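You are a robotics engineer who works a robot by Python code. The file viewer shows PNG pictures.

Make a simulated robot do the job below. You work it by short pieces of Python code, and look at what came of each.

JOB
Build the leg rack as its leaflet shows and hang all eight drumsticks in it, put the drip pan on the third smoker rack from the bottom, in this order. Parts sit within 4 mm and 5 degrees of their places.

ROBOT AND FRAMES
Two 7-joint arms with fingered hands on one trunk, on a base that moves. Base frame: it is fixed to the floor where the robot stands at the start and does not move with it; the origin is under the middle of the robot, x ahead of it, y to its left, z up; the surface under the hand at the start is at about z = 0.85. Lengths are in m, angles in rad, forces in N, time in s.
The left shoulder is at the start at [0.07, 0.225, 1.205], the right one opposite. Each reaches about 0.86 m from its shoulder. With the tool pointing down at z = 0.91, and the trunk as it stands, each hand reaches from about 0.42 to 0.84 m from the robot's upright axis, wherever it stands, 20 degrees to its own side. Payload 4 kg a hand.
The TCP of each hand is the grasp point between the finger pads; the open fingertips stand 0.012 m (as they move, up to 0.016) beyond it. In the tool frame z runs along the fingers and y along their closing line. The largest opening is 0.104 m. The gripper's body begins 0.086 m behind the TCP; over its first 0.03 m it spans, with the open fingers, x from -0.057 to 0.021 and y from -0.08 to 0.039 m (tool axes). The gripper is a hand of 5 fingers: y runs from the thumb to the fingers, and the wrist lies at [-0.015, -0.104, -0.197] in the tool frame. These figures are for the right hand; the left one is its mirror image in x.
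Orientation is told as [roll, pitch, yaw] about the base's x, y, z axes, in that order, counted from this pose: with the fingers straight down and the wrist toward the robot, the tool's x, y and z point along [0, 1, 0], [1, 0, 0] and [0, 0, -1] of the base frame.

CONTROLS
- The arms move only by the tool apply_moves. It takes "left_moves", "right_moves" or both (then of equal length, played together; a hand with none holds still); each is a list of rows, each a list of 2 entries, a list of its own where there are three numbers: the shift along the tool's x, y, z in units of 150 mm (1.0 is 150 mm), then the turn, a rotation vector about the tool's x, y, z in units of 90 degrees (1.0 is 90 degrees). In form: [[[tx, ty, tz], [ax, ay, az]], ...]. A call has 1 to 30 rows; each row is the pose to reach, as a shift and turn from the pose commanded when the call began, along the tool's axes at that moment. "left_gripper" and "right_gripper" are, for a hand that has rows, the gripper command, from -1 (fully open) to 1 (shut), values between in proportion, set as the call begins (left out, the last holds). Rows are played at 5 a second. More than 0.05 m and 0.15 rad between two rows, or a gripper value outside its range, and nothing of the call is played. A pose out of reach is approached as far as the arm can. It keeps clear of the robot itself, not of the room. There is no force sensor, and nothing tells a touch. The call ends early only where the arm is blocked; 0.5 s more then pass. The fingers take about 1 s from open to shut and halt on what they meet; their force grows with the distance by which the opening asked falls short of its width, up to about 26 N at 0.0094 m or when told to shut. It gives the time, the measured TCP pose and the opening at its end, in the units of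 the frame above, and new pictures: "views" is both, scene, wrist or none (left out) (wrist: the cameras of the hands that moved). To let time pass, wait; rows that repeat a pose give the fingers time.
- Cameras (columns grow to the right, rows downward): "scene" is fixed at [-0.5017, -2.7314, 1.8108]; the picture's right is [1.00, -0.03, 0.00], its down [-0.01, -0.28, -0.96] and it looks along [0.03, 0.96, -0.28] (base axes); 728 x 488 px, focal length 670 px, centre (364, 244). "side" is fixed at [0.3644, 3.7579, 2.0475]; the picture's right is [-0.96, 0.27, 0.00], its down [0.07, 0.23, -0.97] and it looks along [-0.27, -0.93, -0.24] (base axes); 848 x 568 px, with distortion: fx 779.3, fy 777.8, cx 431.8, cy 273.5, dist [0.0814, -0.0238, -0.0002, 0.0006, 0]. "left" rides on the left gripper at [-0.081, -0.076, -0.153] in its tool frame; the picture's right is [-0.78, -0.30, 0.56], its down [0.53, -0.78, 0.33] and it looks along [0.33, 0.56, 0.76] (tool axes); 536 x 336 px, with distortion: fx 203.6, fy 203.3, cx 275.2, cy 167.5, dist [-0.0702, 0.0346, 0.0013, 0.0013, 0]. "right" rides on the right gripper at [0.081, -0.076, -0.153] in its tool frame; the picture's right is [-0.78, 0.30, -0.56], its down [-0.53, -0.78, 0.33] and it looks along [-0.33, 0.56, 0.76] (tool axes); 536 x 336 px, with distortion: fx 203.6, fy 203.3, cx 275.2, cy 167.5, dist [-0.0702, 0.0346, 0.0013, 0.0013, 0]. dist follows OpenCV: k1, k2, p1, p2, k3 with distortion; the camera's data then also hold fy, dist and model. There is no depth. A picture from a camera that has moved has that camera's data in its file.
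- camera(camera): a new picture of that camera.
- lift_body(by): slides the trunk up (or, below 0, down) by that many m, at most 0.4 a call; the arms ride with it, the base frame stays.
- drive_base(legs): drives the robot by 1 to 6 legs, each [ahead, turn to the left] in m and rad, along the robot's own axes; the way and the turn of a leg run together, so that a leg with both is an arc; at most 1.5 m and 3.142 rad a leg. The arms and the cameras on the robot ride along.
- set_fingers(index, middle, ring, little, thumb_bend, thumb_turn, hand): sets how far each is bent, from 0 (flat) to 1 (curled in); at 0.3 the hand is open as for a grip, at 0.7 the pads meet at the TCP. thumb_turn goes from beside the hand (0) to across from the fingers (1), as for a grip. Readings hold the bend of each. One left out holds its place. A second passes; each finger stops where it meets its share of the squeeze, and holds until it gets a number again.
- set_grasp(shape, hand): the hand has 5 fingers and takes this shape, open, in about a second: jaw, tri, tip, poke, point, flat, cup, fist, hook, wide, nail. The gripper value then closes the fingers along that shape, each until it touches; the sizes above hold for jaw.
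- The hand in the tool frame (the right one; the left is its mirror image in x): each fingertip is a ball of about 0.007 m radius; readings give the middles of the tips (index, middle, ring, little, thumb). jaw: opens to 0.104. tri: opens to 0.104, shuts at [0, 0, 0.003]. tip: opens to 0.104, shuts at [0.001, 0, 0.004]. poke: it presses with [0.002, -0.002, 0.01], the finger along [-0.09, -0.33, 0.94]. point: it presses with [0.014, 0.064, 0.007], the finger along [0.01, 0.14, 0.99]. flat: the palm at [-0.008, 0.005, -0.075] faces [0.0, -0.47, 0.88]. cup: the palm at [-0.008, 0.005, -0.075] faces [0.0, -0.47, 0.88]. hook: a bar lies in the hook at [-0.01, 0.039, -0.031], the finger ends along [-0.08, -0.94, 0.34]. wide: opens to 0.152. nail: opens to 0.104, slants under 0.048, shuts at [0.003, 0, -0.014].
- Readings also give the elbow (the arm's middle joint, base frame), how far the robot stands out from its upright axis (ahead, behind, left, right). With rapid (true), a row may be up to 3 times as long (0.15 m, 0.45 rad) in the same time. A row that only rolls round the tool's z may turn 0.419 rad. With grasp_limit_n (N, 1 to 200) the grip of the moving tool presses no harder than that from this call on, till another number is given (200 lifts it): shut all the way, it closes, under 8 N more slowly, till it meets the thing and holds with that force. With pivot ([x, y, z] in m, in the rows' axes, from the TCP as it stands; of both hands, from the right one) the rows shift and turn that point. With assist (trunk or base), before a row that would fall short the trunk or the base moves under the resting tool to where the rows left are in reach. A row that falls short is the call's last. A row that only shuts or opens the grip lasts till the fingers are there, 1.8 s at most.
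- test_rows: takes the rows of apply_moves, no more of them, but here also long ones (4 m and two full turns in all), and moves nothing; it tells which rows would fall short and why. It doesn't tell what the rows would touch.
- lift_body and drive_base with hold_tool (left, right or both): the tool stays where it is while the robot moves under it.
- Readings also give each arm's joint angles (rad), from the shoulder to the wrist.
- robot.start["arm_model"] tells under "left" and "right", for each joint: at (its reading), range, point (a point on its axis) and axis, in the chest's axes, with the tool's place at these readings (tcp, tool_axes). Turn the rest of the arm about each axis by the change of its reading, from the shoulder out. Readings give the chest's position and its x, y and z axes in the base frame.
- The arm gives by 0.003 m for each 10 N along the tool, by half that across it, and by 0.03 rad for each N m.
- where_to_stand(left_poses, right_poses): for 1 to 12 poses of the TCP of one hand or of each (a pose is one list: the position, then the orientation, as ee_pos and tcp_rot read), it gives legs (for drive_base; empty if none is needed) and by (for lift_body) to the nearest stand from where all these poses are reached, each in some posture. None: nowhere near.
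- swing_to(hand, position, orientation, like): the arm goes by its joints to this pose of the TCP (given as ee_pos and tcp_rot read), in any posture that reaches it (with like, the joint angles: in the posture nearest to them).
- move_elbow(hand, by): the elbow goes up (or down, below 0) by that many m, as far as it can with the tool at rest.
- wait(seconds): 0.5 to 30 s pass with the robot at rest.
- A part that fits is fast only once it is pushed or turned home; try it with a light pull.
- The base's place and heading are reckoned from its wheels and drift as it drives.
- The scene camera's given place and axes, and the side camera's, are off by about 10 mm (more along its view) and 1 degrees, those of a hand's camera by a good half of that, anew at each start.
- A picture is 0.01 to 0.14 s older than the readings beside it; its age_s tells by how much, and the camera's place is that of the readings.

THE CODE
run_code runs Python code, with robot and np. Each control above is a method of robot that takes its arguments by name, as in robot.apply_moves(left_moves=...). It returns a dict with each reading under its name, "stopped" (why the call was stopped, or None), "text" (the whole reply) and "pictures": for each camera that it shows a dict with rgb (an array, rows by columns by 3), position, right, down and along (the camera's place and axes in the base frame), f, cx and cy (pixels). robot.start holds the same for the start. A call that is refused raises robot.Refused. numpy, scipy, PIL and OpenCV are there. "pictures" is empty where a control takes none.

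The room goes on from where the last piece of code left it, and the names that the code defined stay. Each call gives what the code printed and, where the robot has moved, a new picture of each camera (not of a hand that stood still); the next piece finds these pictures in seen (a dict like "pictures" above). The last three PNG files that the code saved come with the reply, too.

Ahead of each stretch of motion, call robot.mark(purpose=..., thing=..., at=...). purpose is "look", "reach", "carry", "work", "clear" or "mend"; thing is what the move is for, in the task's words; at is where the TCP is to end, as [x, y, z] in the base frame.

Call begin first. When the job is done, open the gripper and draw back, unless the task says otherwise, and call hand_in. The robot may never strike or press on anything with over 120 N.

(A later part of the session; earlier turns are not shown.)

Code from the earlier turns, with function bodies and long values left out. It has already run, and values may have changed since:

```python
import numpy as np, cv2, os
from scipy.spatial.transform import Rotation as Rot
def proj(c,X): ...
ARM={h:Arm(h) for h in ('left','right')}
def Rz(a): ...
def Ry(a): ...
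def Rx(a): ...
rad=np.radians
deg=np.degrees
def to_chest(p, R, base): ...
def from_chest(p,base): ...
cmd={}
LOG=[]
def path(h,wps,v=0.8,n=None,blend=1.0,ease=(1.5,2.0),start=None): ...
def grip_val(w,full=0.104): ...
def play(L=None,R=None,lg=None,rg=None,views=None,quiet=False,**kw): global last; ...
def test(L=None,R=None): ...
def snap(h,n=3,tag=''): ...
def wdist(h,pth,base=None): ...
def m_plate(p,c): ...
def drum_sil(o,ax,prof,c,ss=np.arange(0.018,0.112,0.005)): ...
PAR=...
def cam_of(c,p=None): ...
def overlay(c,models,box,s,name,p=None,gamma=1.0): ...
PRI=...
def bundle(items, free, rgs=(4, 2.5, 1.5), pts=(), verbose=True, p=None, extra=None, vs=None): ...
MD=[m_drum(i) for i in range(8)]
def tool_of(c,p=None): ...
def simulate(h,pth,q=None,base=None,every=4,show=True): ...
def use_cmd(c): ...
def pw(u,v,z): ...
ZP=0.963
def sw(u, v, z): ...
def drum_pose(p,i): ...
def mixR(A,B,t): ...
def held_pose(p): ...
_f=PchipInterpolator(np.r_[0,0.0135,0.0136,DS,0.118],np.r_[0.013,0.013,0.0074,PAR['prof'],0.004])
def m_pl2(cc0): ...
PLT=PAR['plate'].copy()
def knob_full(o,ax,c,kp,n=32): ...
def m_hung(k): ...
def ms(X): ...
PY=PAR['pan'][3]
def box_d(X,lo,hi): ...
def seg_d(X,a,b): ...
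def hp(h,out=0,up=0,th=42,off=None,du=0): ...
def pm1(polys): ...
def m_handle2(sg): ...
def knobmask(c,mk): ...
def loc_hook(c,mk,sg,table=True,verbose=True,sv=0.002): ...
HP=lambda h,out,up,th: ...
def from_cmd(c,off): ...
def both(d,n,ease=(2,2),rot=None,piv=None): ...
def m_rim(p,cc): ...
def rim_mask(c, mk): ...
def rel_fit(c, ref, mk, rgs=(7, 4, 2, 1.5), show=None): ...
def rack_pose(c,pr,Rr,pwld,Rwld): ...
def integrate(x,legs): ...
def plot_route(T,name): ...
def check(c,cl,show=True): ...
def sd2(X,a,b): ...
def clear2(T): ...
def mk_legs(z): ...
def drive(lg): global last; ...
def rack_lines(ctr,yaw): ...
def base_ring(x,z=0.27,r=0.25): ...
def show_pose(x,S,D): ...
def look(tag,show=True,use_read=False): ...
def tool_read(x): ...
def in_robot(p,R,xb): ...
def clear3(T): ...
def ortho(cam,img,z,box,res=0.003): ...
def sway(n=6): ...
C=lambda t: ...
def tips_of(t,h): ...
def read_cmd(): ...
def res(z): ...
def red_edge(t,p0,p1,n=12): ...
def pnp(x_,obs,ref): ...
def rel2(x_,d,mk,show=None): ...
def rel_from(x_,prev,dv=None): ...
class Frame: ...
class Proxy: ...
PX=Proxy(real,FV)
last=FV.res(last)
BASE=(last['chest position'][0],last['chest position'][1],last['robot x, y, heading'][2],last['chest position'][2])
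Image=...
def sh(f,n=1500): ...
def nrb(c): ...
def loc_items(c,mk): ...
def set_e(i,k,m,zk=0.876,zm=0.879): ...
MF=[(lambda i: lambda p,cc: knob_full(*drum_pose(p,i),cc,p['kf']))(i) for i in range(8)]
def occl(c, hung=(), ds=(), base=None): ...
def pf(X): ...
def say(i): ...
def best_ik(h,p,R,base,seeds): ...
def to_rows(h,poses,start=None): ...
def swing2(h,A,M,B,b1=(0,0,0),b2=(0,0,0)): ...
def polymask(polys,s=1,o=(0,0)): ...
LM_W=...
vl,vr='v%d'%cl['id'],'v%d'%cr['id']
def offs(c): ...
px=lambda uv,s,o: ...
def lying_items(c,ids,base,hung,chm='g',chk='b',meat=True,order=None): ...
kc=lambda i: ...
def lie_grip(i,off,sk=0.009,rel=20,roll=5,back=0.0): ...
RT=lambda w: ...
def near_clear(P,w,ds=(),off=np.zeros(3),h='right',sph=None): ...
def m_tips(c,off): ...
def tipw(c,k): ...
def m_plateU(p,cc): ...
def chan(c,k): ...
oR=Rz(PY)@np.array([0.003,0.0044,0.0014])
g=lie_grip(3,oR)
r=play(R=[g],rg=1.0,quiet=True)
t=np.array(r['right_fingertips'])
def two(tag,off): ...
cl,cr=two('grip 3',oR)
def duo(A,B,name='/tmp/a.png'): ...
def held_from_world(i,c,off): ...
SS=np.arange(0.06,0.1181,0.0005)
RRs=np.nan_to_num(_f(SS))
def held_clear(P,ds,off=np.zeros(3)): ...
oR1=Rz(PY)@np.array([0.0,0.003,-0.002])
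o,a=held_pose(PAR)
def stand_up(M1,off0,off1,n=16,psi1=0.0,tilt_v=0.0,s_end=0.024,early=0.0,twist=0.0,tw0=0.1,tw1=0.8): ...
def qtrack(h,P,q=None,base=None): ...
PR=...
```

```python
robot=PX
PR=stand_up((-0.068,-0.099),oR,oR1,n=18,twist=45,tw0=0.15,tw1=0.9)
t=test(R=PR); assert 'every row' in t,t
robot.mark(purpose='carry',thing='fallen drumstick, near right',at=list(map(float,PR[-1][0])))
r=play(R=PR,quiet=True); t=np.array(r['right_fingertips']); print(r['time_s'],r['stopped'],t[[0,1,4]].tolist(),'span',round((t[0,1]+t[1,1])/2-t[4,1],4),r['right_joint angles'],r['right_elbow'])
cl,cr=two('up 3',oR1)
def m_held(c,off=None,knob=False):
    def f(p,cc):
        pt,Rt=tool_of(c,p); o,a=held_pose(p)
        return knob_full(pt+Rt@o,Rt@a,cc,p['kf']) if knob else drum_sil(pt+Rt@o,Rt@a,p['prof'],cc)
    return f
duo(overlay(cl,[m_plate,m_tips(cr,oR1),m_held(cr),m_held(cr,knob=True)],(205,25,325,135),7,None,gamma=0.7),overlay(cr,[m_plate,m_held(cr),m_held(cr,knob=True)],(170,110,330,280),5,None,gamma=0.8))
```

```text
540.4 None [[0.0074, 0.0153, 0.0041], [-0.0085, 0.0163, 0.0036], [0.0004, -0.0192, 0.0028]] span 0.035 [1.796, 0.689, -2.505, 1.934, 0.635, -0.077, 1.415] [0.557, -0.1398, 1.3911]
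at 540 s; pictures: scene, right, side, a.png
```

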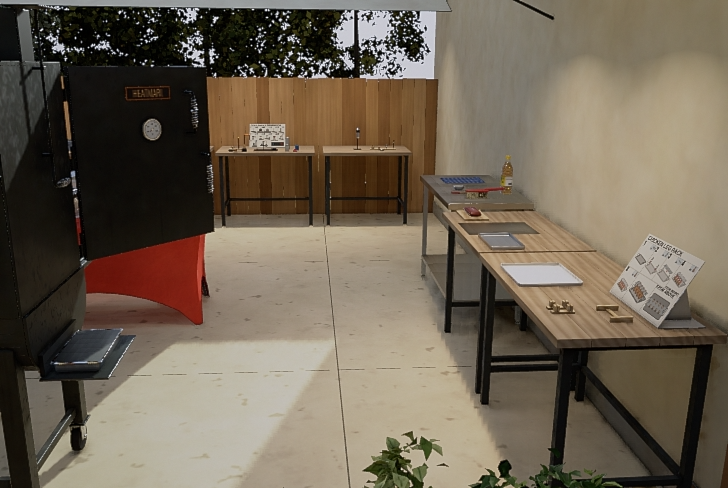

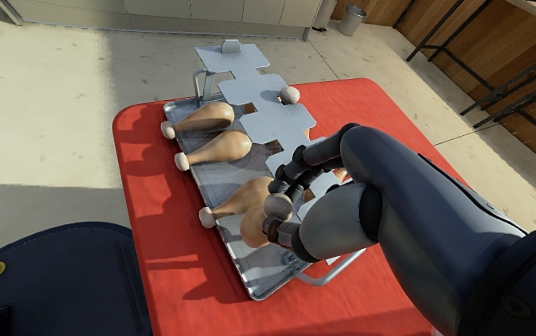

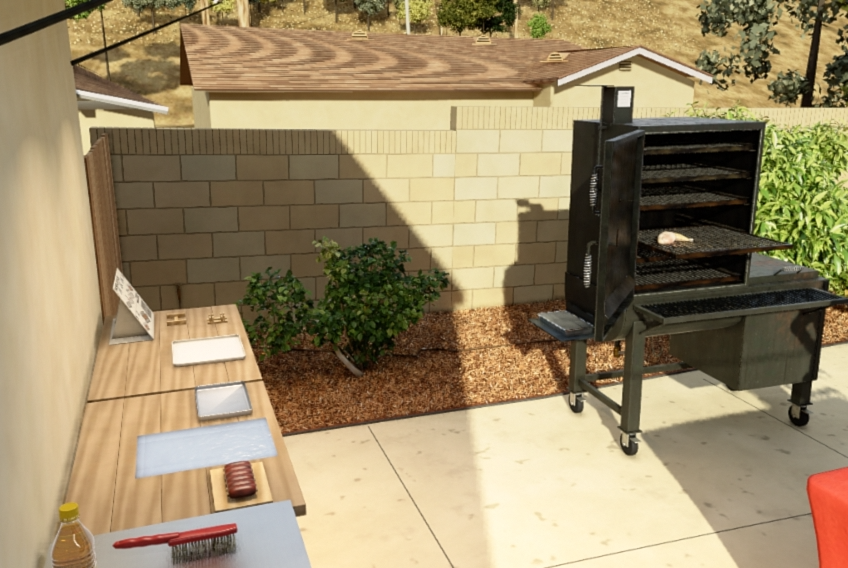

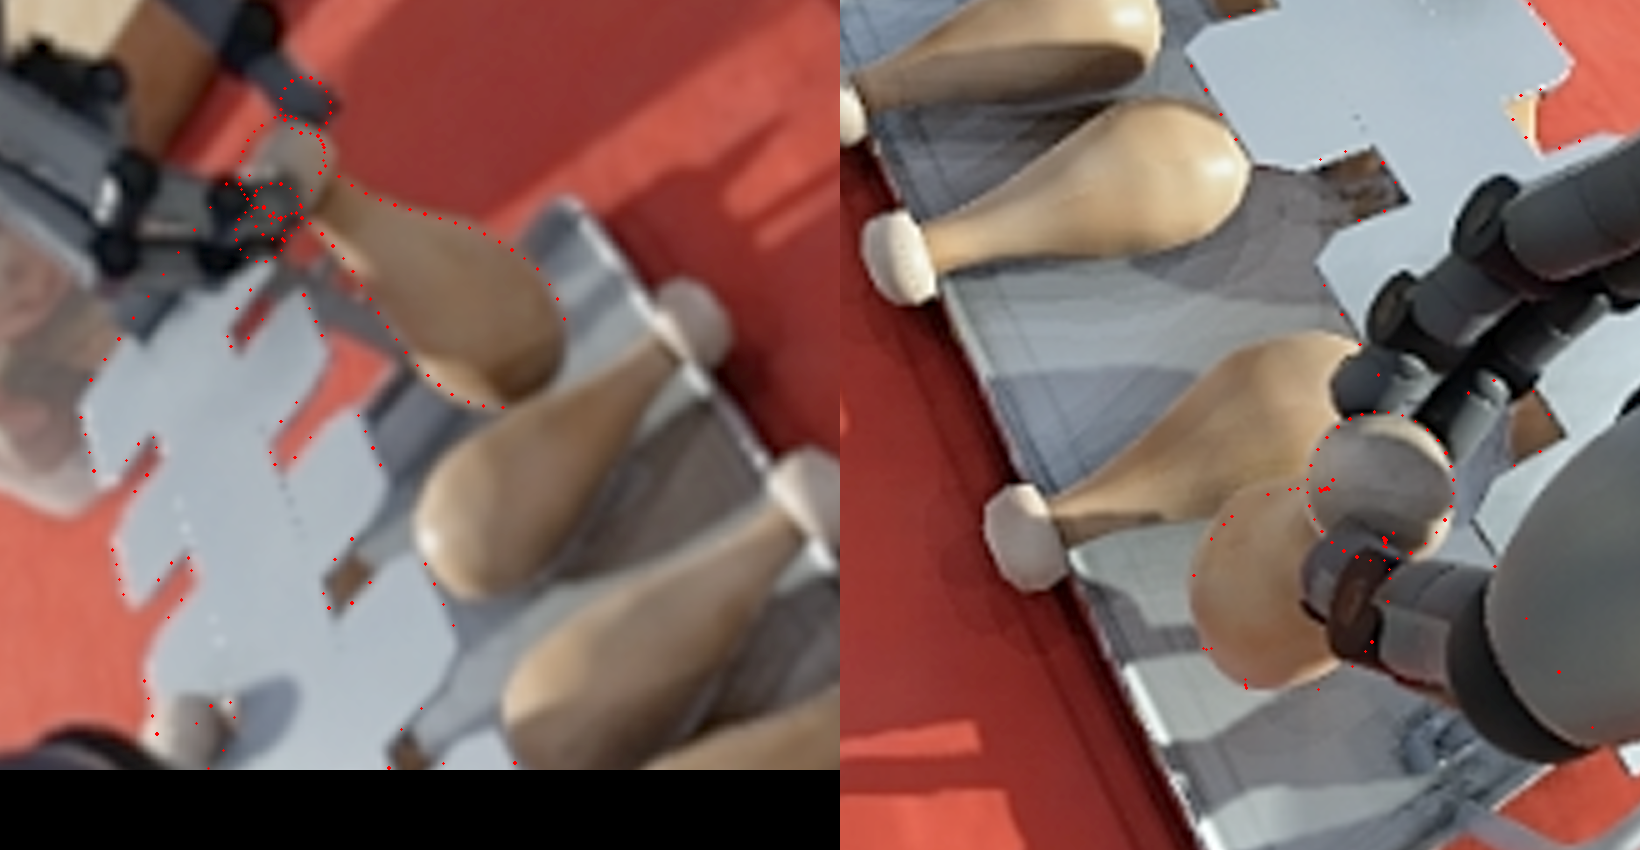

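```python
robot=PX
def cover(c,base,o,a,grow=1):
    cc=cam_of(c); m=base.astype(np.uint8).copy()
    for s in np.arange(0.004,0.116,0.003):
        X=o+s*a; d=X-cc['position']
        if d@cc['along']>0.3*np.linalg.norm(d):
            e1=np.cross(d,[0.3,0.2,1]); e1/=np.linalg.norm(e1); e2=np.cross(d,e1); e2/=np.linalg.norm(e2); t=np.arange(12)*np.pi/6
            h=cv2.convexHull(proj(cc,X+float(_f(s))*(np.cos(t)[:,None]*e1+np.sin(t)[:,None]*e2)).round().astype(np.int32)); cv2.fillConvexPoly(m,h,0); cv2.polylines(m,[h],True,0,1+2*grow)
    return m.astype(bool)
def hand_mask(c,other,base,sph):
    cc=cam_of(c); m=base.astype(np.uint8).copy(); pt,Rt=tool_of(other)
    for x,r in sph:
        X=pt+Rt@np.array(x); d=X-cc['position']
        if d@cc['along']>0.3*np.linalg.norm(d):
            e1=np.cross(d,[0.3,0.2,1]); e1/=np.linalg.norm(e1); e2=np.cross(d,e1); e2/=np.linalg.norm(e2); t=np.arange(12)*np.pi/6
            cv2.fillConvexPoly(m,cv2.convexHull(proj(cc,X+(r+0.002)*(np.cos(t)[:,None]*e1+np.sin(t)[:,None]*e2)).round().astype(np.int32)),0)
    return m.astype(bool)
RM_H=polymask([[(485,390),(510,345),(530,280),(610,225),(650,170),(800,110),(900,50),(1830,500),(1830,1130),(900,1130),(690,770),(600,715),(470,630),(455,570),(490,515),(545,530),(580,565),(650,560),(670,490),(740,400),(750,340),(670,385),(665,430),(620,470),(580,410),(510,420)]],5,(170,110))
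HUNG=['k2']; LIE=[0,1,2,4,5,6]
def scene_items(c,mk,near=True):
    it=[(c,m_pl2(cam_of(c)),'nrb','in',3,0.5,mk),(c,m_pl2(cam_of(c)),'b','any',5,0.9,mk),(c,m_plate,'nrb','in',3,0.7,mk),(c,m_rim,'nrb','in',6,0.9,occl(c,HUNG,LIE,rim_mask(c,mk)))]
    it+=lying_items(c,LIE,mk,HUNG,'rb','g',meat=False)+[(c,m_hung(k),'kn','in',2,1.0,mk) for k in HUNG if k in PRI and PRI[k][1][0]<0.02 and k in FITTED]
    return it
FITTED=set()
def slot_fit3(cl,cr,show=True,left=True,fit_h=True,LMK=None):
    vr_,vl_='v%d'%cr['id'],'v%d'%cl['id']; t=cr['tips']; cy=(t[0,1]+t[1,1])/2; yc=t[4,1]+(cy-t[4,1])*19/35.7; xc=(t[0,0]+t[1,0])/2
    o,a=held_pose(PAR); pt,Rt=tool_of(cr); ow,aw=pt+Rt@o,Rt@a
    mR=cover(cr,RM_H,ow,aw); it=scene_items(cr,mR); free=[vr_]
    kn=np.zeros((336,536),np.uint8); cv2.fillConvexPoly(kn,cv2.convexHull(proj(cam_of(cr),m_held(cr,knob=True)(PAR,cam_of(cr))[0]).round().astype(np.int32)),1); kn=cv2.dilate(kn,np.ones((3,3),np.uint8))==0
    if fit_h:
        mkk=np.ones((336,536),bool); mkk[212:240,255:286]=False
        it+=[(cr,m_held(cr,knob=True),'r','in',3,0.5,mkk),(cr,m_held(cr),'gr','any',2.5,0.8,RM_H&kn)]; free.append('hD')
    if left:
        mL=hand_mask(cl,cr,LM_W if LMK is None else LMK,RT(0.018)); it+=scene_items(cl,cover(cl,mL,ow,aw)); free.append(vl_)
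        if fit_h: it+=[(cl,m_held(cr),'gr','any',2,0.6,occl(cl,HUNG,[i for i in LIE if i>2],mL))]
    def ex(q):
        o,a=held_pose(q); X=o+(0.0038-o[2])/a[2]*a; return np.array([(X[0]-xc)/0.0007,(X[1]-yc)/0.0007])
    PRI['hD']=(PAR['hD'].copy(),np.array([0.004,0.004,0.003,0.08,0.08]))
    bundle(it,free,rgs=(3,2,1.5),verbose=False,vs=np.array([.003]*3+[.006]*3),extra=ex if fit_h else None)
    pt,Rt=tool_of(cr); o,a=held_pose(PAR); X=(pt+Rt@o-sw(0,0,0))@Rz(PLT[3]); aw=(Rt@a)@Rz(PLT[3]); s=(X[2]-ZP)/-aw[2]; off=offs(cr)
    print('neck at u,v',((X+s*aw)[:2]*1000).round(1),'plate top at s',round(s*1000,1),'lean',deg(aw[:2]).round(1),'tips at s',[round(float((x-o)@a)*1000,1) for x in t[[0,1,4]]],'rel',deg(PAR['hD'][3:]).round(1))
    if show:
        u,v=proj(cam_of(cl),pt+Rt@(o+0.05*a))
        duo(overlay(cl,[m_plate,m_tips(cr,off),m_held(cr),m_held(cr,knob=True)],(u-55,v-50,u+45,v+55),7,None,gamma=0.7),overlay(cr,[m_plate,m_held(cr),m_held(cr,knob=True)],(200,110,340,260),5,None,gamma=0.8))
    return (X+s*aw)[:2],s,off
uv,s,oR1=slot_fit3(cl,cr)
print(PAR['pld'],PAR['plate'])
```

```text
right fit-cmd [ 1.3  3.4 -4.3] [ 0.57 -0.05 -0.07]
neck at u,v [-70.  -98.9] plate top at s 25.9 lean [0.3 3.1] tips at s [11.6, 16.1, 11.4] rel [-18.9   1.9]
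[0.05   0.1649 0.064  0.0089 0.0202 0.1491] [0.7104 0.301  0.963  0.0853 0.     0.    ]
at 540 s; pictures: a.png
```

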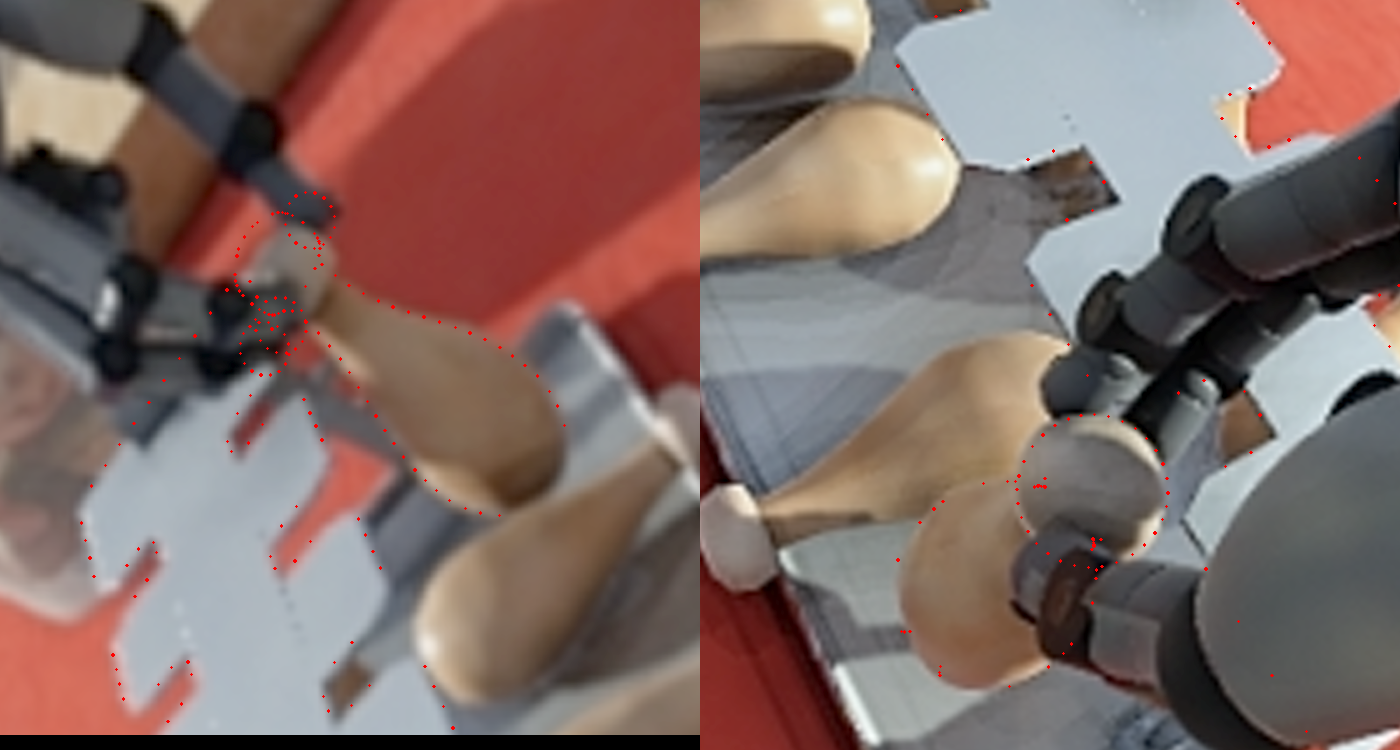

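```python
robot=PX
def slot_fit3(cl,cr,show=True,left=True,fit_h=True,LMK=None,sz=0.0015,lk=True):
    vr_,vl_='v%d'%cr['id'],'v%d'%cl['id']; t=cr['tips']; cy=(t[0,1]+t[1,1])/2; yc=t[4,1]+(cy-t[4,1])*19/35.7; xc=(t[0,0]+t[1,0])/2
    o,a=held_pose(PAR); pt,Rt=tool_of(cr); ow,aw=pt+Rt@o,Rt@a
    mR=cover(cr,RM_H,ow,aw); it=scene_items(cr,mR); free=[vr_]
    def kmask(c):
        kn=np.zeros((336,536),np.uint8); cv2.fillConvexPoly(kn,cv2.convexHull(proj(cam_of(c),m_held(cr,knob=True)(PAR,cam_of(c))[0]).round().astype(np.int32)),1); return cv2.dilate(kn,np.ones((3,3),np.uint8))==0
    mkk=np.ones((336,536),bool); mkk[212:240,255:286]=False
    it+=[(cr,m_held(cr,knob=True),'r','in',3,0.7,mkk),(cr,m_held(cr),'gr','any',2.5,0.9,RM_H&kmask(cr))]
    if fit_h: free.append('hD')
    if left:
        B=LM_W if LMK is None else LMK
        mL=hand_mask(cl,cr,B,RT(0.018)); it+=scene_items(cl,cover(cl,mL,ow,aw)); free.append(vl_)
        it+=[(cl,m_held(cr),'gr','any',2,0.6,occl(cl,HUNG,[i for i in LIE if i>2],mL)&kmask(cl))]
        if lk: it+=[(cl,m_held(cr,knob=True),'gr','in',1.5,0.25,hand_mask(cl,cr,B,[(x,r-0.002) for x,r in RT(0.018)[:2]+RT(0.018)[3:5]]))]
    def ex(q):
        o,a=held_pose(q); X=o+(0.0038-o[2])/a[2]*a; return np.array([(X[0]-xc)/0.0007,(X[1]-yc)/0.0007])
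    PRI['hD']=(PAR['hD'].copy(),np.array([0.004,0.004,sz,0.08,0.08]))
    bundle(it,free,rgs=(3,2,1.5),verbose=False,vs=np.array([.003]*3+[.006]*3),extra=ex if fit_h else None)
    pt,Rt=tool_of(cr); o,a=held_pose(PAR); X=(pt+Rt@o-sw(0,0,0))@Rz(PLT[3]); aw=(Rt@a)@Rz(PLT[3]); s=(X[2]-ZP)/-aw[2]; off=offs(cr)
    print('neck at u,v',((X+s*aw)[:2]*1000).round(1),'plate top at s',round(s*1000,1),'lean',deg(aw[:2]).round(1),'tips at s',[round(float((x-o)@a)*1000,1) for x in t[[0,1,4]]],'rel',deg(PAR['hD'][3:]).round(1),'tips over plate',[round(float((pt+Rt@x)[2]-0.007-ZP)*1000,1) for x in t[[0,1,4]]])
    if show:
        u,v=proj(cam_of(cl),pt+Rt@(o+0.05*a))
        duo(overlay(cl,[m_plate,m_tips(cr,off),m_held(cr),m_held(cr,knob=True)],(u-55,v-50,u+45,v+55),7,None,gamma=0.7),overlay(cr,[m_plate,m_held(cr),m_held(cr,knob=True)],(200,110,340,260),5,None,gamma=0.8))
    return (X+s*aw)[:2],s,off
o,a=held_pose(PAR); PAR['hD'][:3]=o+0.003*a
uv,s,oR1=slot_fit3(cl,cr)
```

```text
right fit-cmd [ 0.9  3.4 -4.8] [ 0.68 -0.21 -0.12]
neck at u,v [-69.1 -98.2] plate top at s 21.8 lean [0.3 2.2] tips at s [7.6, 12.3, 8.0] rel [-19.5   1.1] tips over plate [7.9, 2.8, 6.3]
at 540 s; pictures: a.png
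```

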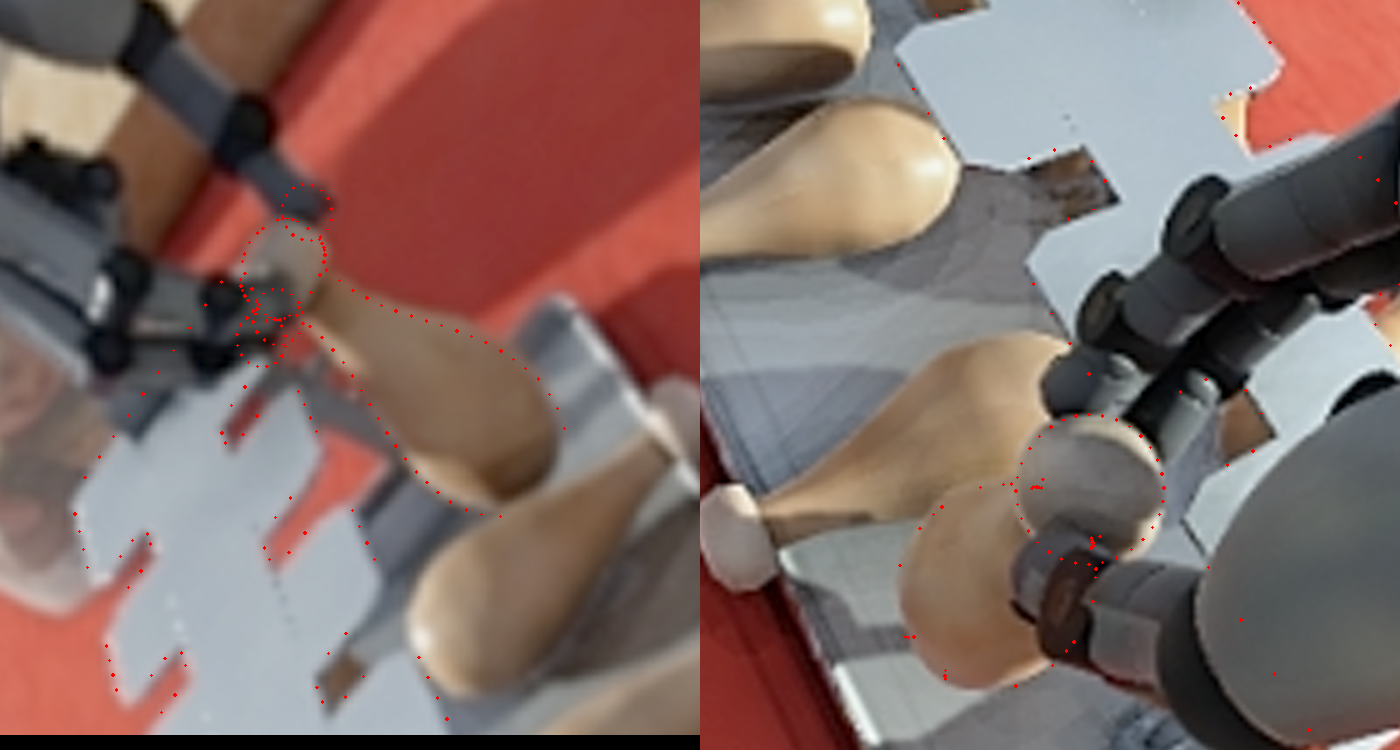

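```python
robot=PX
def insert2(uv,s,u,v,s_in=0.0242,s_out=0.022,lean=(0,0)):
    p,R=cmd['right']; Q=Rz(PLT[3]); P=[]; o,a=held_pose(PAR); tgt=Q@np.array([rad(lean[0]),rad(lean[1]),-1.]); aw=RFIT@a; rv=np.cross(aw,tgt/np.linalg.norm(tgt)); nk=o+s*a
    for f,sv in ((0.12,s_in),(0.4,s_in),(0.72,s_in),(0.92,s_in),(1.0,s_out)):
        R2=Rot.from_rotvec(rv*0.9*min(1,f*2.2)).as_matrix()@R
        P.append((p+R@nk-R2@nk+Q@[(u-uv[0])*f,(v-uv[1])*min(1,f*6),0]+[0,0,sv-s],R2))
    return P
RFIT=tool_of(cr)[1]
PR=insert2(uv,s,-0.0295,-0.096,lean=(0,-1.5))
t=test(R=PR); assert 'every row' in t,t
robot.mark(purpose='carry',thing='fallen drumstick, near right',at=list(map(float,PR[-1][0])))
r=play(R=PR,quiet=True); t=np.array(r['right_fingertips']); print(r['time_s'],r['stopped'],t[[0,1,4]].tolist(),'span',round((t[0,1]+t[1,1])/2-t[4,1],4),r['right_joint angles'])
vl='v%d'%cl['id']
cl,cr=two('in 3',oR1)
uv,s,oR1=slot_fit3(cl,cr,sz=0.0007)
```

```text
541.9 None [[0.0074, 0.0153, 0.0041], [-0.0085, 0.0163, 0.0036], [0.0004, -0.0192, 0.0028]] span 0.035 [1.801, 0.606, -2.473, 1.801, 1.669, -0.115, 0.44]
right fit-cmd [-0.3  3.3 -4.5] [ 0.58 -0.36 -0.19]
neck at u,v [-31.2 -95.8] plate top at s 22.0 lean [-2.3 -1.3] tips at s [7.1, 11.3, 8.4] rel [-17.9  -0.9] tips over plate [7.3, 2.9, 7.4]
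at 542 s; pictures: scene, right, side, a.png
```

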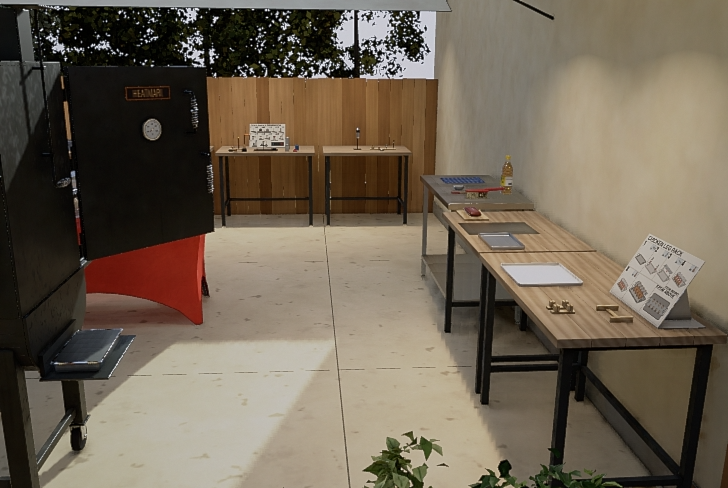

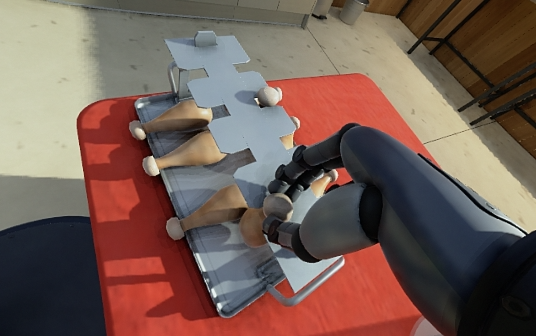

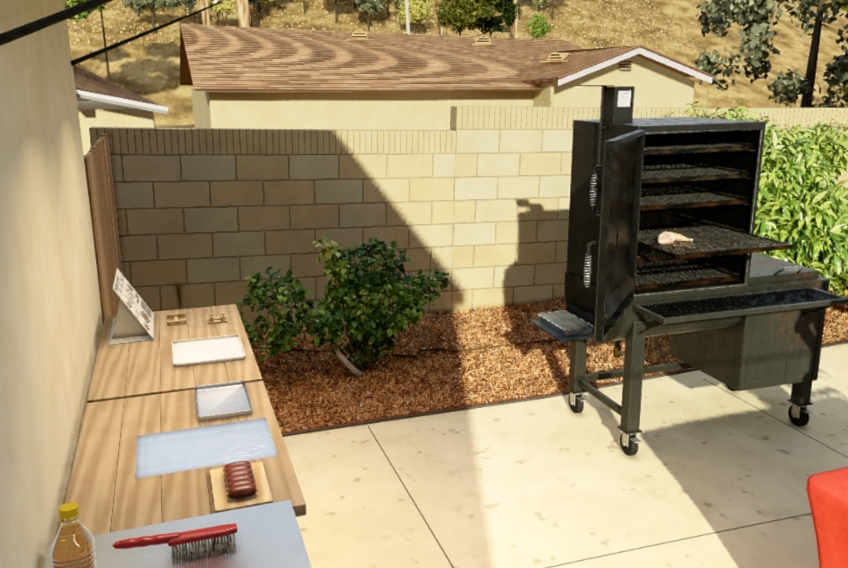

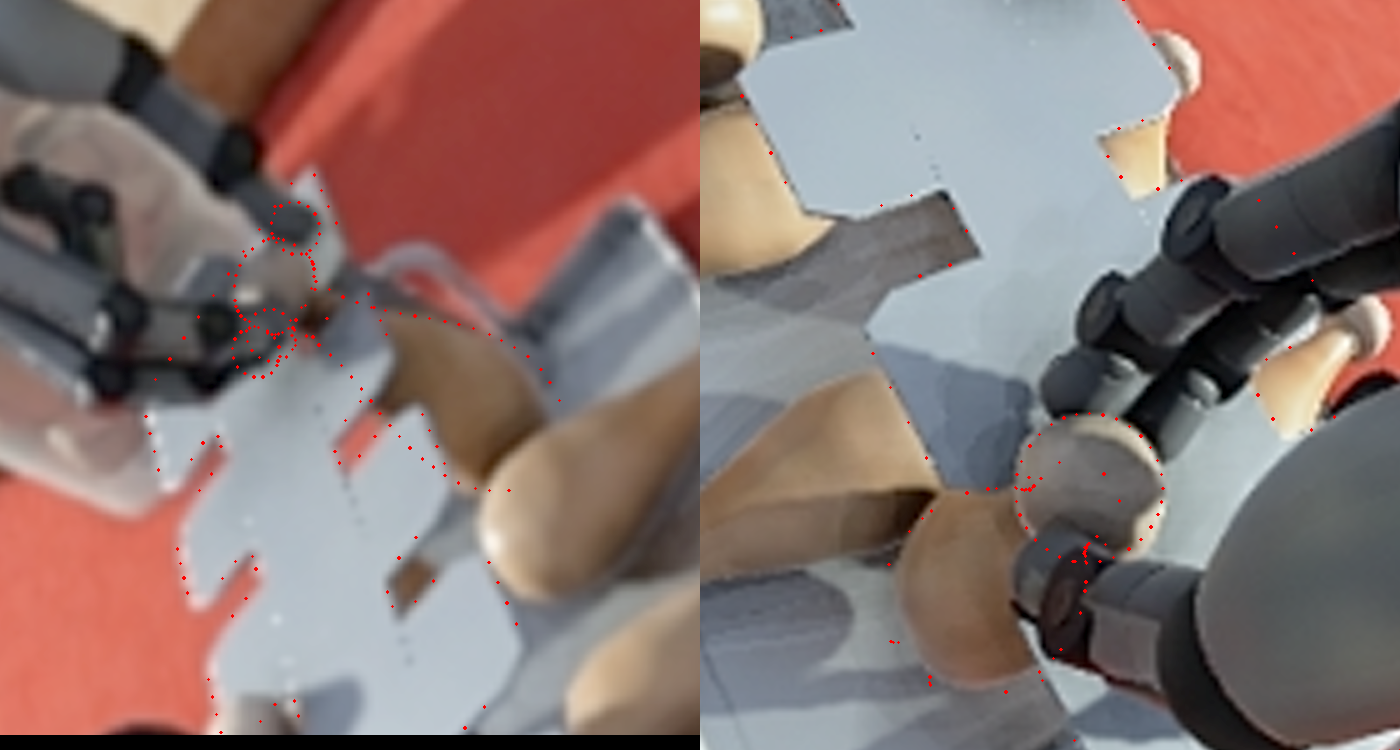

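```python
robot=PX
def release_next(uv,s,u,nxt,ds,name,back=0.024,dz=-0.0008,**kw):
    p,R=cmd['right']; p=p+Rz(PLT[3])@[np.clip(u-uv[0],-0.0015,0.0015),0,0]+[0,0,dz]; rel=(p,R)
    pre=lie_grip(nxt,oR,back=back,**kw); up=(p+[0,0,0.026],R); X=pf(p); Y=pf(pre[0])
    m1=(pw(-0.075,X[1]*0.85+Y[1]*0.15,1.008),mixR(R,pre[1],0.22)); m2=(pw(-0.125,X[1]*0.45+Y[1]*0.55,0.965),mixR(R,pre[1],0.58)); m3=(pw(-0.143,Y[1],0.91),mixR(R,pre[1],0.88))
    P=path('right',[up,m1,m2,m3,pre],v=0.92,ease=(2,2.5),start=rel,blend=0.8)
    Q,E,EL=qtrack('right',P); cz=near_clear(P,0.026,ds,(oR+oR1)/2); print(len(P),cz.T,'maxdq',np.abs(np.diff(Q,axis=0)).max().round(2),Q[-1].round(2),'w',wdist('right',P).min().round(3))
    return [rel]*3+P
PAR['k4']=np.array([-0.030,-0.096,0.0])
PR=release_next(uv,s,-0.0295,4,['k4',4,5,6],'x')
print(test(R=PR)[:80])
```

```text
16 [[125 141 144 141 135 125 116 107  97  85  72  59  45  28  17  13]
 [110 126 129 126 120 110 101  93  85  75  63  51  41  30  25  24]
 [ 14  29  32  33  30  28  30  37  45  53  60  70  81  92  99 102]
 [ 10  19  20  23  27  33  42  53  65  55  42  31  23  17  14  13]] maxdq 0.46 [ 0.84  0.56 -2.3   1.84 -1.17 -1.25  0.86] w 0.297
every row is in reach
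right fingertips at the last pose, as now bent (base frame
at 542 s; pictures: scene, side
```

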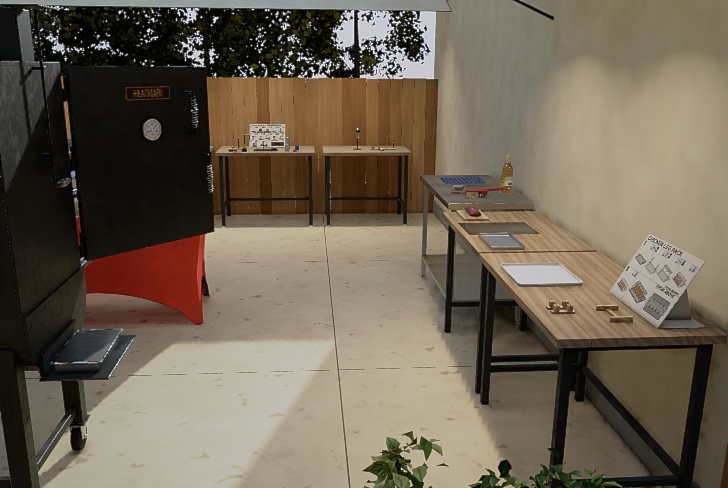

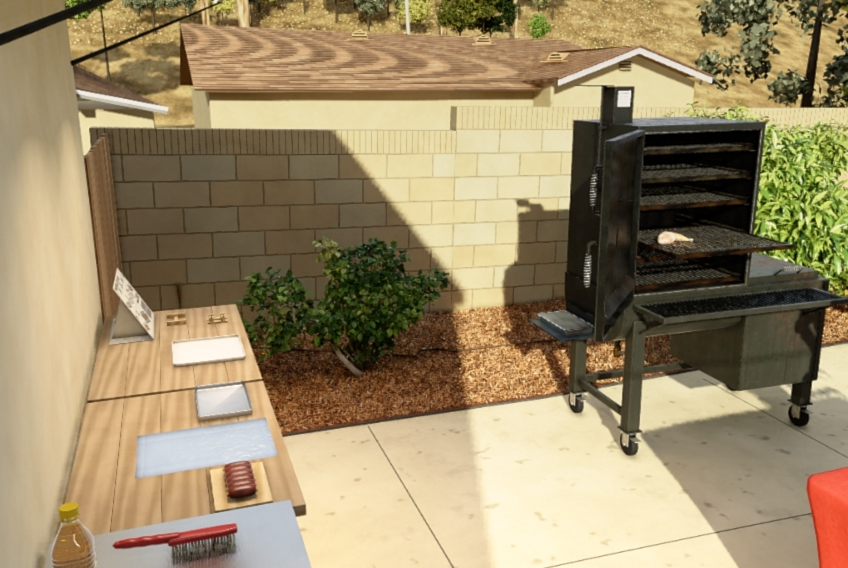

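```python
robot=PX
def do_release(PR,k,u,v,name):
    robot.mark(purpose='clear',thing=name,at=list(map(float,PR[0][0]+[0,0,0.026])))
    r=play(R=PR[:3],rg=grip_val(0.038),quiet=True)
    c=snap('right',3,'rel '+k); c['id']=len(LOG)-1; from_cmd(c,oR1); PAR[k]=np.array([u,v,0.0])
    bundle(scene_items(c,cover(c,RM_H,sw(u,v,ZP+0.0136),np.array([0,0,-1.]))),['v%d'%c['id']],rgs=(3,2,1.5),verbose=False,vs=np.array([.003]*3+[.008]*3))
    PRI[k]=(PAR[k].copy(),np.array([0.01,0.01,0.0001])); mk=np.ones((336,536),bool); mk[218:250,250:290]=False
    bundle([(c,m_hung(k),'r','in',3,0.8,mk)],[k],rgs=(4,2.5,1.5),verbose=False); print(k,(PAR[k]*1000).round(1)); HUNG.append(k)
    return overlay(c,[m_plate,m_hung(k)],(225,165,320,260),6,None,gamma=0.8)
A=do_release(PR,'k4',-0.030,-0.096,'near right drumstick')
assert abs(PAR['k4'][0]+0.03)<0.005
robot.mark(purpose='reach',thing='fallen drumstick, near second',at=list(map(float,PR[-1][0])))
r=play(R=PR[3:],quiet=True); print(r['time_s'],r['stopped'],r['right_joint angles'])
vl='v%d'%cl['id']; cl,cr=two('pre 4',oR)
B=overlay(cl,[m_tips(cr,oR),m_hung('k4'),MD[4]]+[MF[i] for i in (4,5)],(225,30,340,130),7,None,gamma=0.7); duo(A,B,'/tmp/b.png')
overlay(cr,[m_plateU,m_tips(cr,oR)]+[MF[i] for i in (4,5,6)],(210,80,350,290),4.5,'/tmp/a.png',gamma=0.7)
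```

```text
k4 [-30.2 -94.5   0. ]
546.7 None [0.757, 0.609, -2.187, 1.838, -1.22, -1.169, 0.819]
at 547 s; pictures: scene, right, side, b.png, a.png
```

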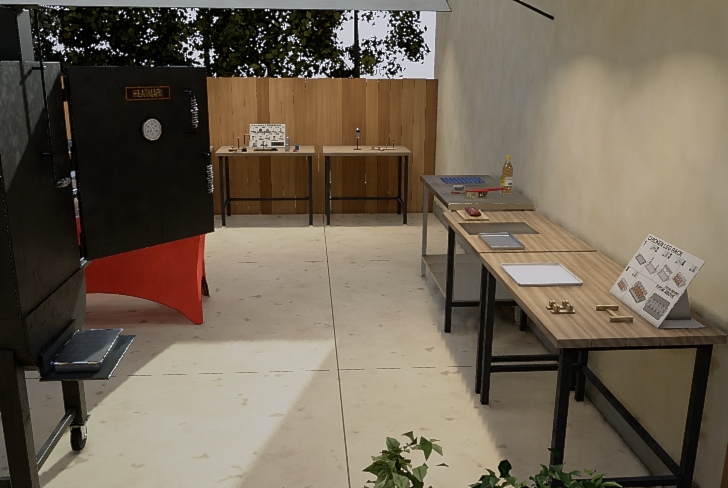

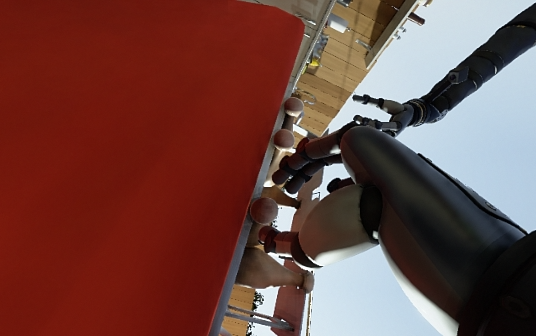

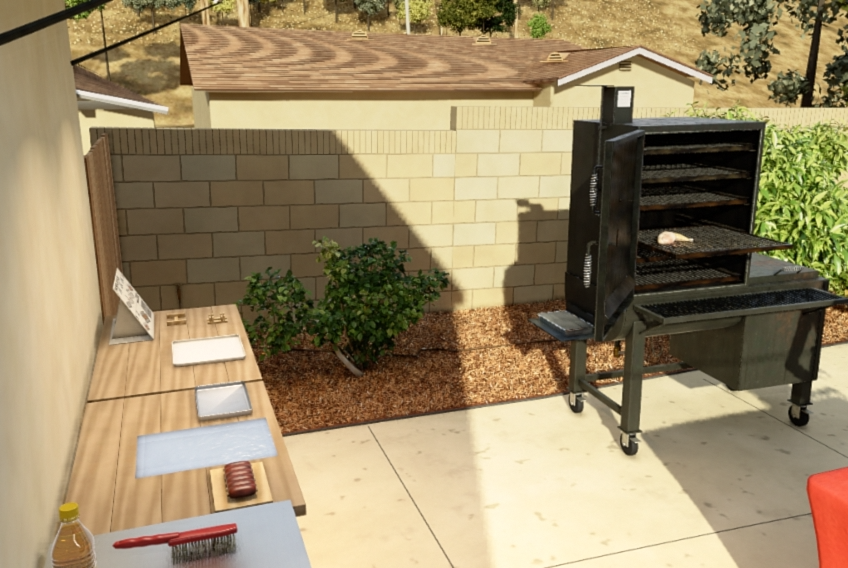

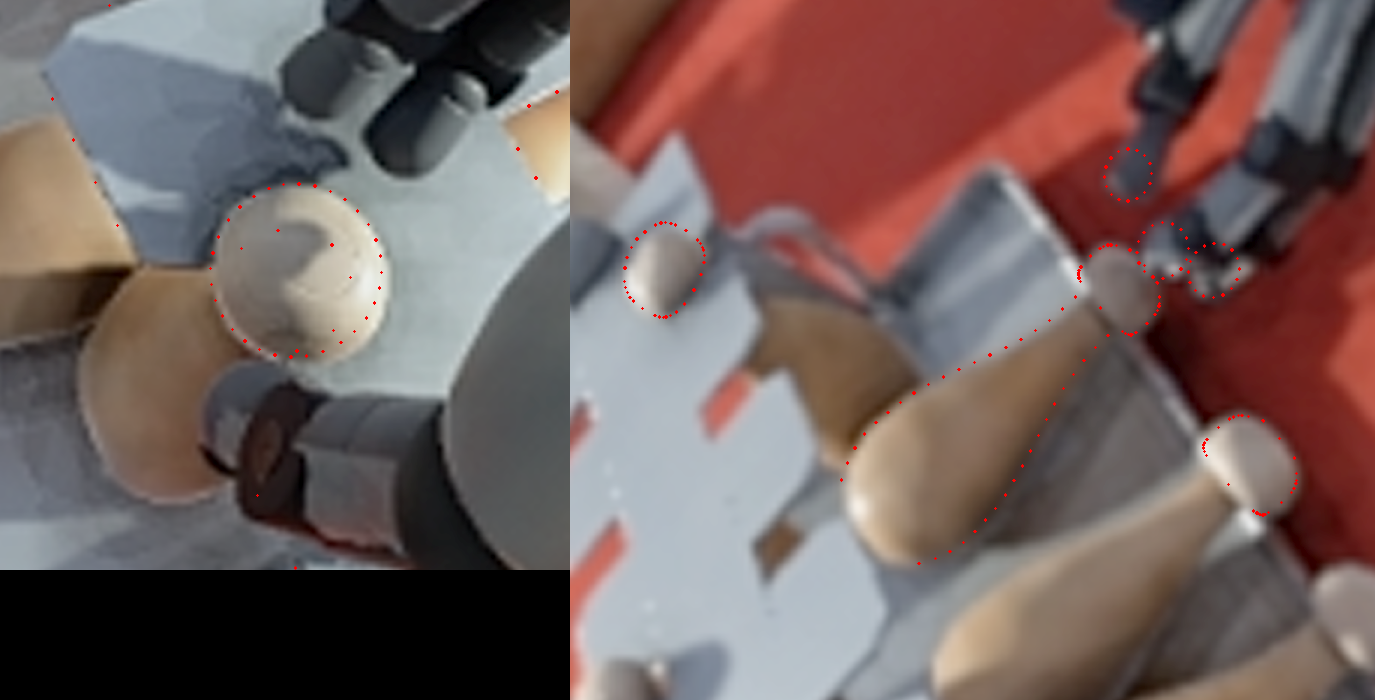

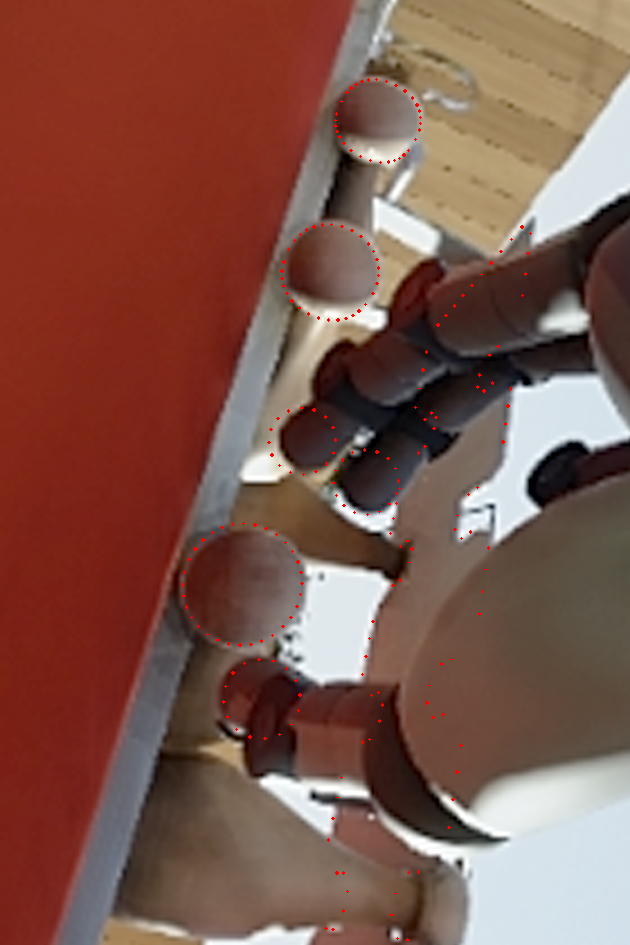

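```python
robot=PX
def grab_near(i,name,sk=0.008,dz=0.0006,**kw):
    global cl,cr,vl
    g=lie_grip(i,oR-[0,0,dz],sk=sk,**kw); PR=path('right',[(g[0]-0.011*g[1][:,2],g[1]),g],n=4,ease=(1.5,2.5))
    print(near_clear(PR,0.026,[j for j in LIE if j!=i],oR).min(0))
    robot.mark(purpose='reach',thing=name,at=list(map(float,g[0])))
    r=play(R=PR,grasp_limit_n=9,quiet=True); assert not r['stopped']
    r=play(R=[g],rg=1.0,quiet=True); t=np.array(r['right_fingertips']); sp=(t[0,1]+t[1,1])/2-t[4,1]; print(r['time_s'],t[[0,1,4]].tolist(),'span',round(sp,4))
    vl='v%d'%cl['id']; cl,cr=two('grip %d'%i,oR); held_from_world(i,cr,oR)
    u,v=proj(cam_of(cl),kc(i)(PAR))
    duo(overlay(cl,[m_tips(cr,oR),MD[i],MF[i]],(u-50,v-30,u+25,v+50),9,None,gamma=0.7),overlay(cr,[m_tips(cr,oR),m_held(cr,knob=True)],(230,160,320,260),7,None,gamma=0.6),'/tmp/b.png')
    return sp,t
def up_near(i,v,name,early=0.5,twist=45,u=-0.066):
    global cl,cr,vl
    LIE.remove(i)
    PR=stand_up((u,v),oR,oR1,n=18,twist=twist,tw0=0.15,tw1=0.9,early=early,s_end=0.0242)
    hc=held_clear(PR,LIE+HUNG,(oR+oR1)/2); print(hc.T); print(near_clear(PR,0.018,LIE+HUNG,oR1)[3:].min(0)); Q,E,EL=qtrack('right',PR); print('q6',Q[::3,5].round(2),'q3',Q[:,2].min().round(2),np.abs(np.diff(Q,axis=0)).max().round(2))
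    t=test(R=PR); assert 'every row' in t,t
    robot.mark(purpose='carry',thing=name,at=list(map(float,PR[-1][0])))
    r=play(R=PR,quiet=True); t=np.array(r['right_fingertips']); print(r['time_s'],r['stopped'],t[[0,1,4]].tolist(),'span',round((t[0,1]+t[1,1])/2-t[4,1],4),r['right_joint angles'])
    vl='v%d'%cl['id']; cl,cr=two('up %d'%i,oR1)
    return slot_fit3(cl,cr)
sp,t=grab_near(4,'fallen drumstick, near second',roll=6)
assert 0.034<sp<0.0385 and abs(t[0,1]-t[1,1])<0.004
uv,s,oR1=up_near(4,-0.032,'fallen drumstick, near second',early=0.8)
```

```text
[10  0 85 34]
549.3 [[0.0081, 0.0147, 0.004], [-0.0087, 0.0167, 0.0041], [-0.001, -0.018, 0.0022]] span 0.0337
tips at s 7.9 axis there [0.6 0.9 3.8] by tips -0.3 -0.1
Traceback (most recent call last):
  File "code260", line 24, in <module>
    assert 0.034<sp<0.0385 and abs(t[0,1]-t[1,1])<0.004
           ^^^^^^^^^^^^^^^^^^^^^^^^^^^^^^^^^^^^^^^^^^^^
AssertionError
at 549 s; pictures: scene, right, side, b.png
```

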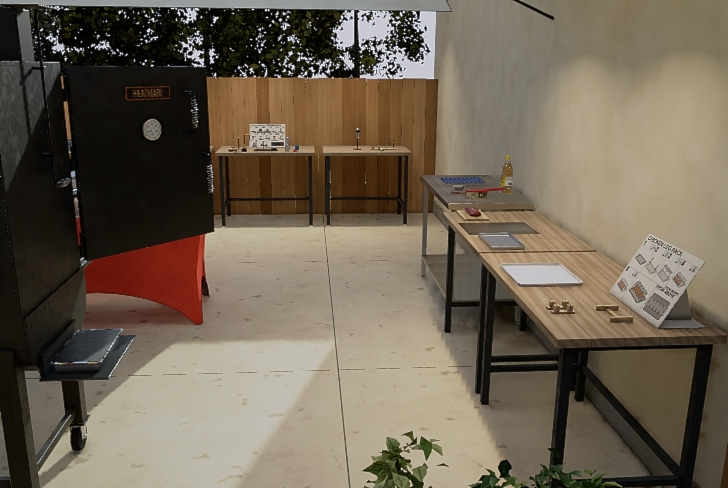

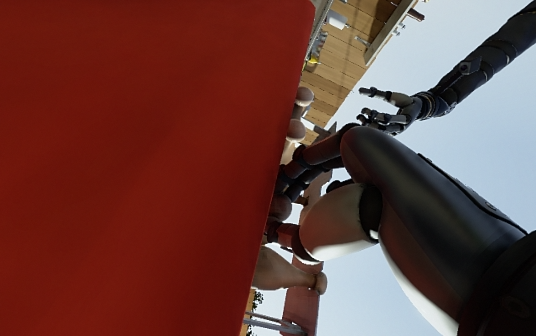

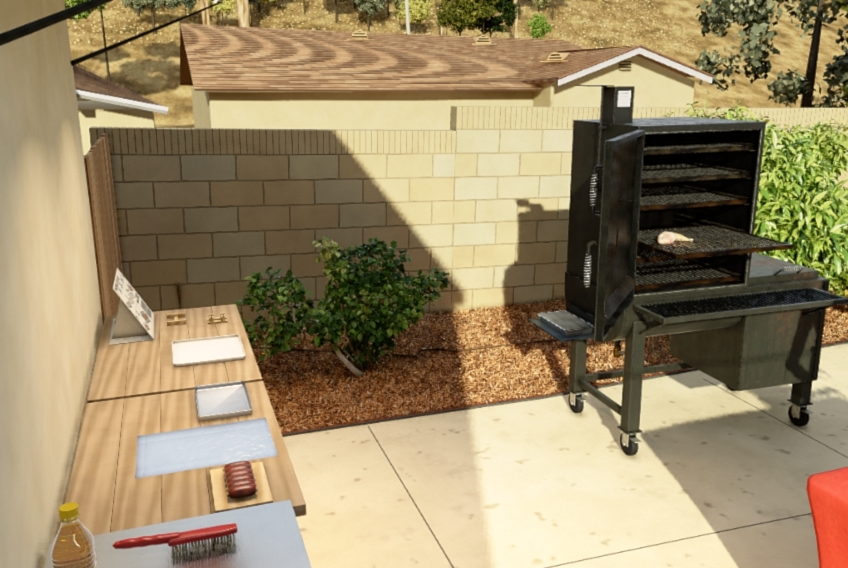

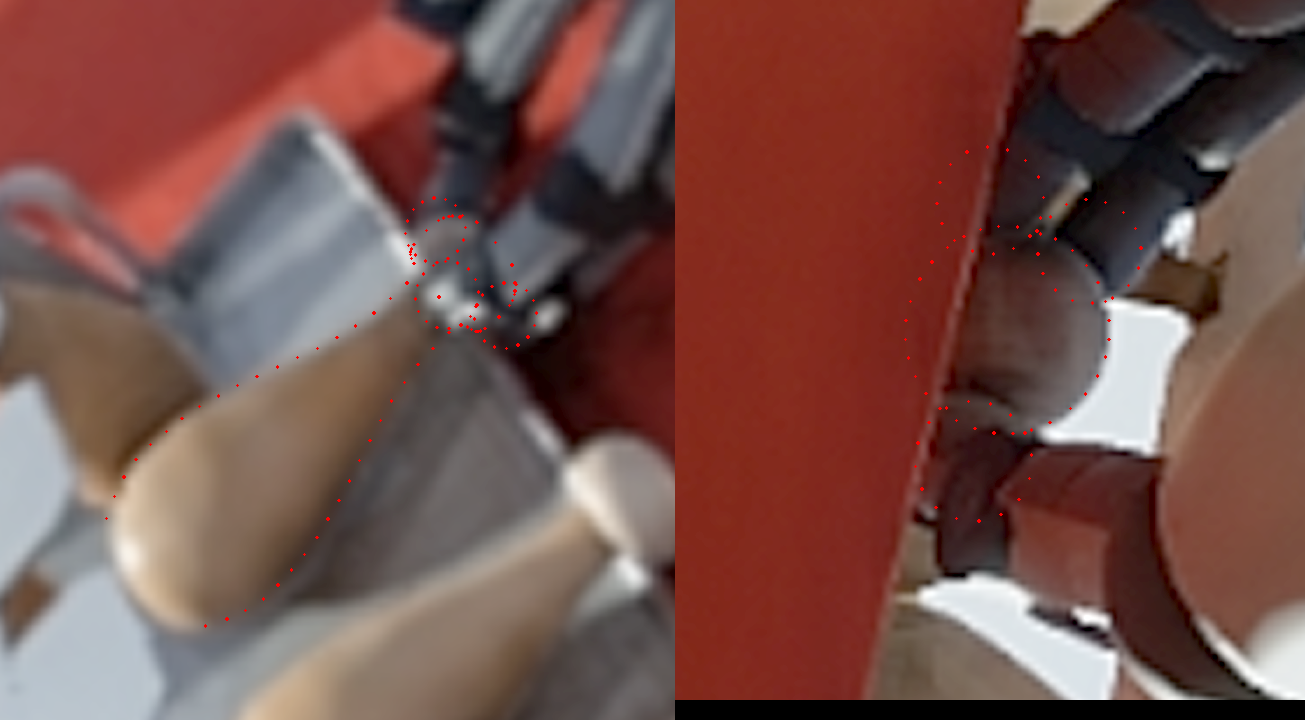

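```python
robot=PX
uv,s,oR1=up_near(4,-0.032,'fallen drumstick, near second',early=0.8)
```

```text
[[-1  0  0  1  2  3  3  4  5  5  7  8  9 11 14 16 18 19]
 [ 0  3 10 19 24 28 30 31 32 32 32 31 29 29 28 26 25 25]
 [61 60 59 57 54 51 48 44 41 37 33 28 24 19 14 10  7  6]
 [64 66 68 71 74 77 79 82 85 86 87 87 87 88 88 88 89 89]
 [-5 -4 -1  2  5  8 11 14 17 20 21 22 23 24 25 26 27 28]]
[32 22  5 32]
q6 [-1.11 -0.93 -0.75 -0.62 -0.52 -0.38] q3 -2.28 0.19
553.3 None [[0.0076, 0.0135, 0.0043], [-0.0087, 0.0167, 0.0041], [-0.001, -0.018, 0.0022]] span 0.0331 [1.667, 0.611, -2.278, 1.929, 0.784, -0.269, 1.311]
right fit-cmd [ 1.6  2.4 -4.8] [ 0.84 -0.49  0.15]
neck at u,v [-66.7 -32.4] plate top at s 24.2 lean [0.8 3.4] tips at s [6.6, 11.6, 6.3] rel [-18.8   1.9] tips over plate [11.5, 6.1, 10.0]
at 553 s; pictures: scene, right, side, a.png
```

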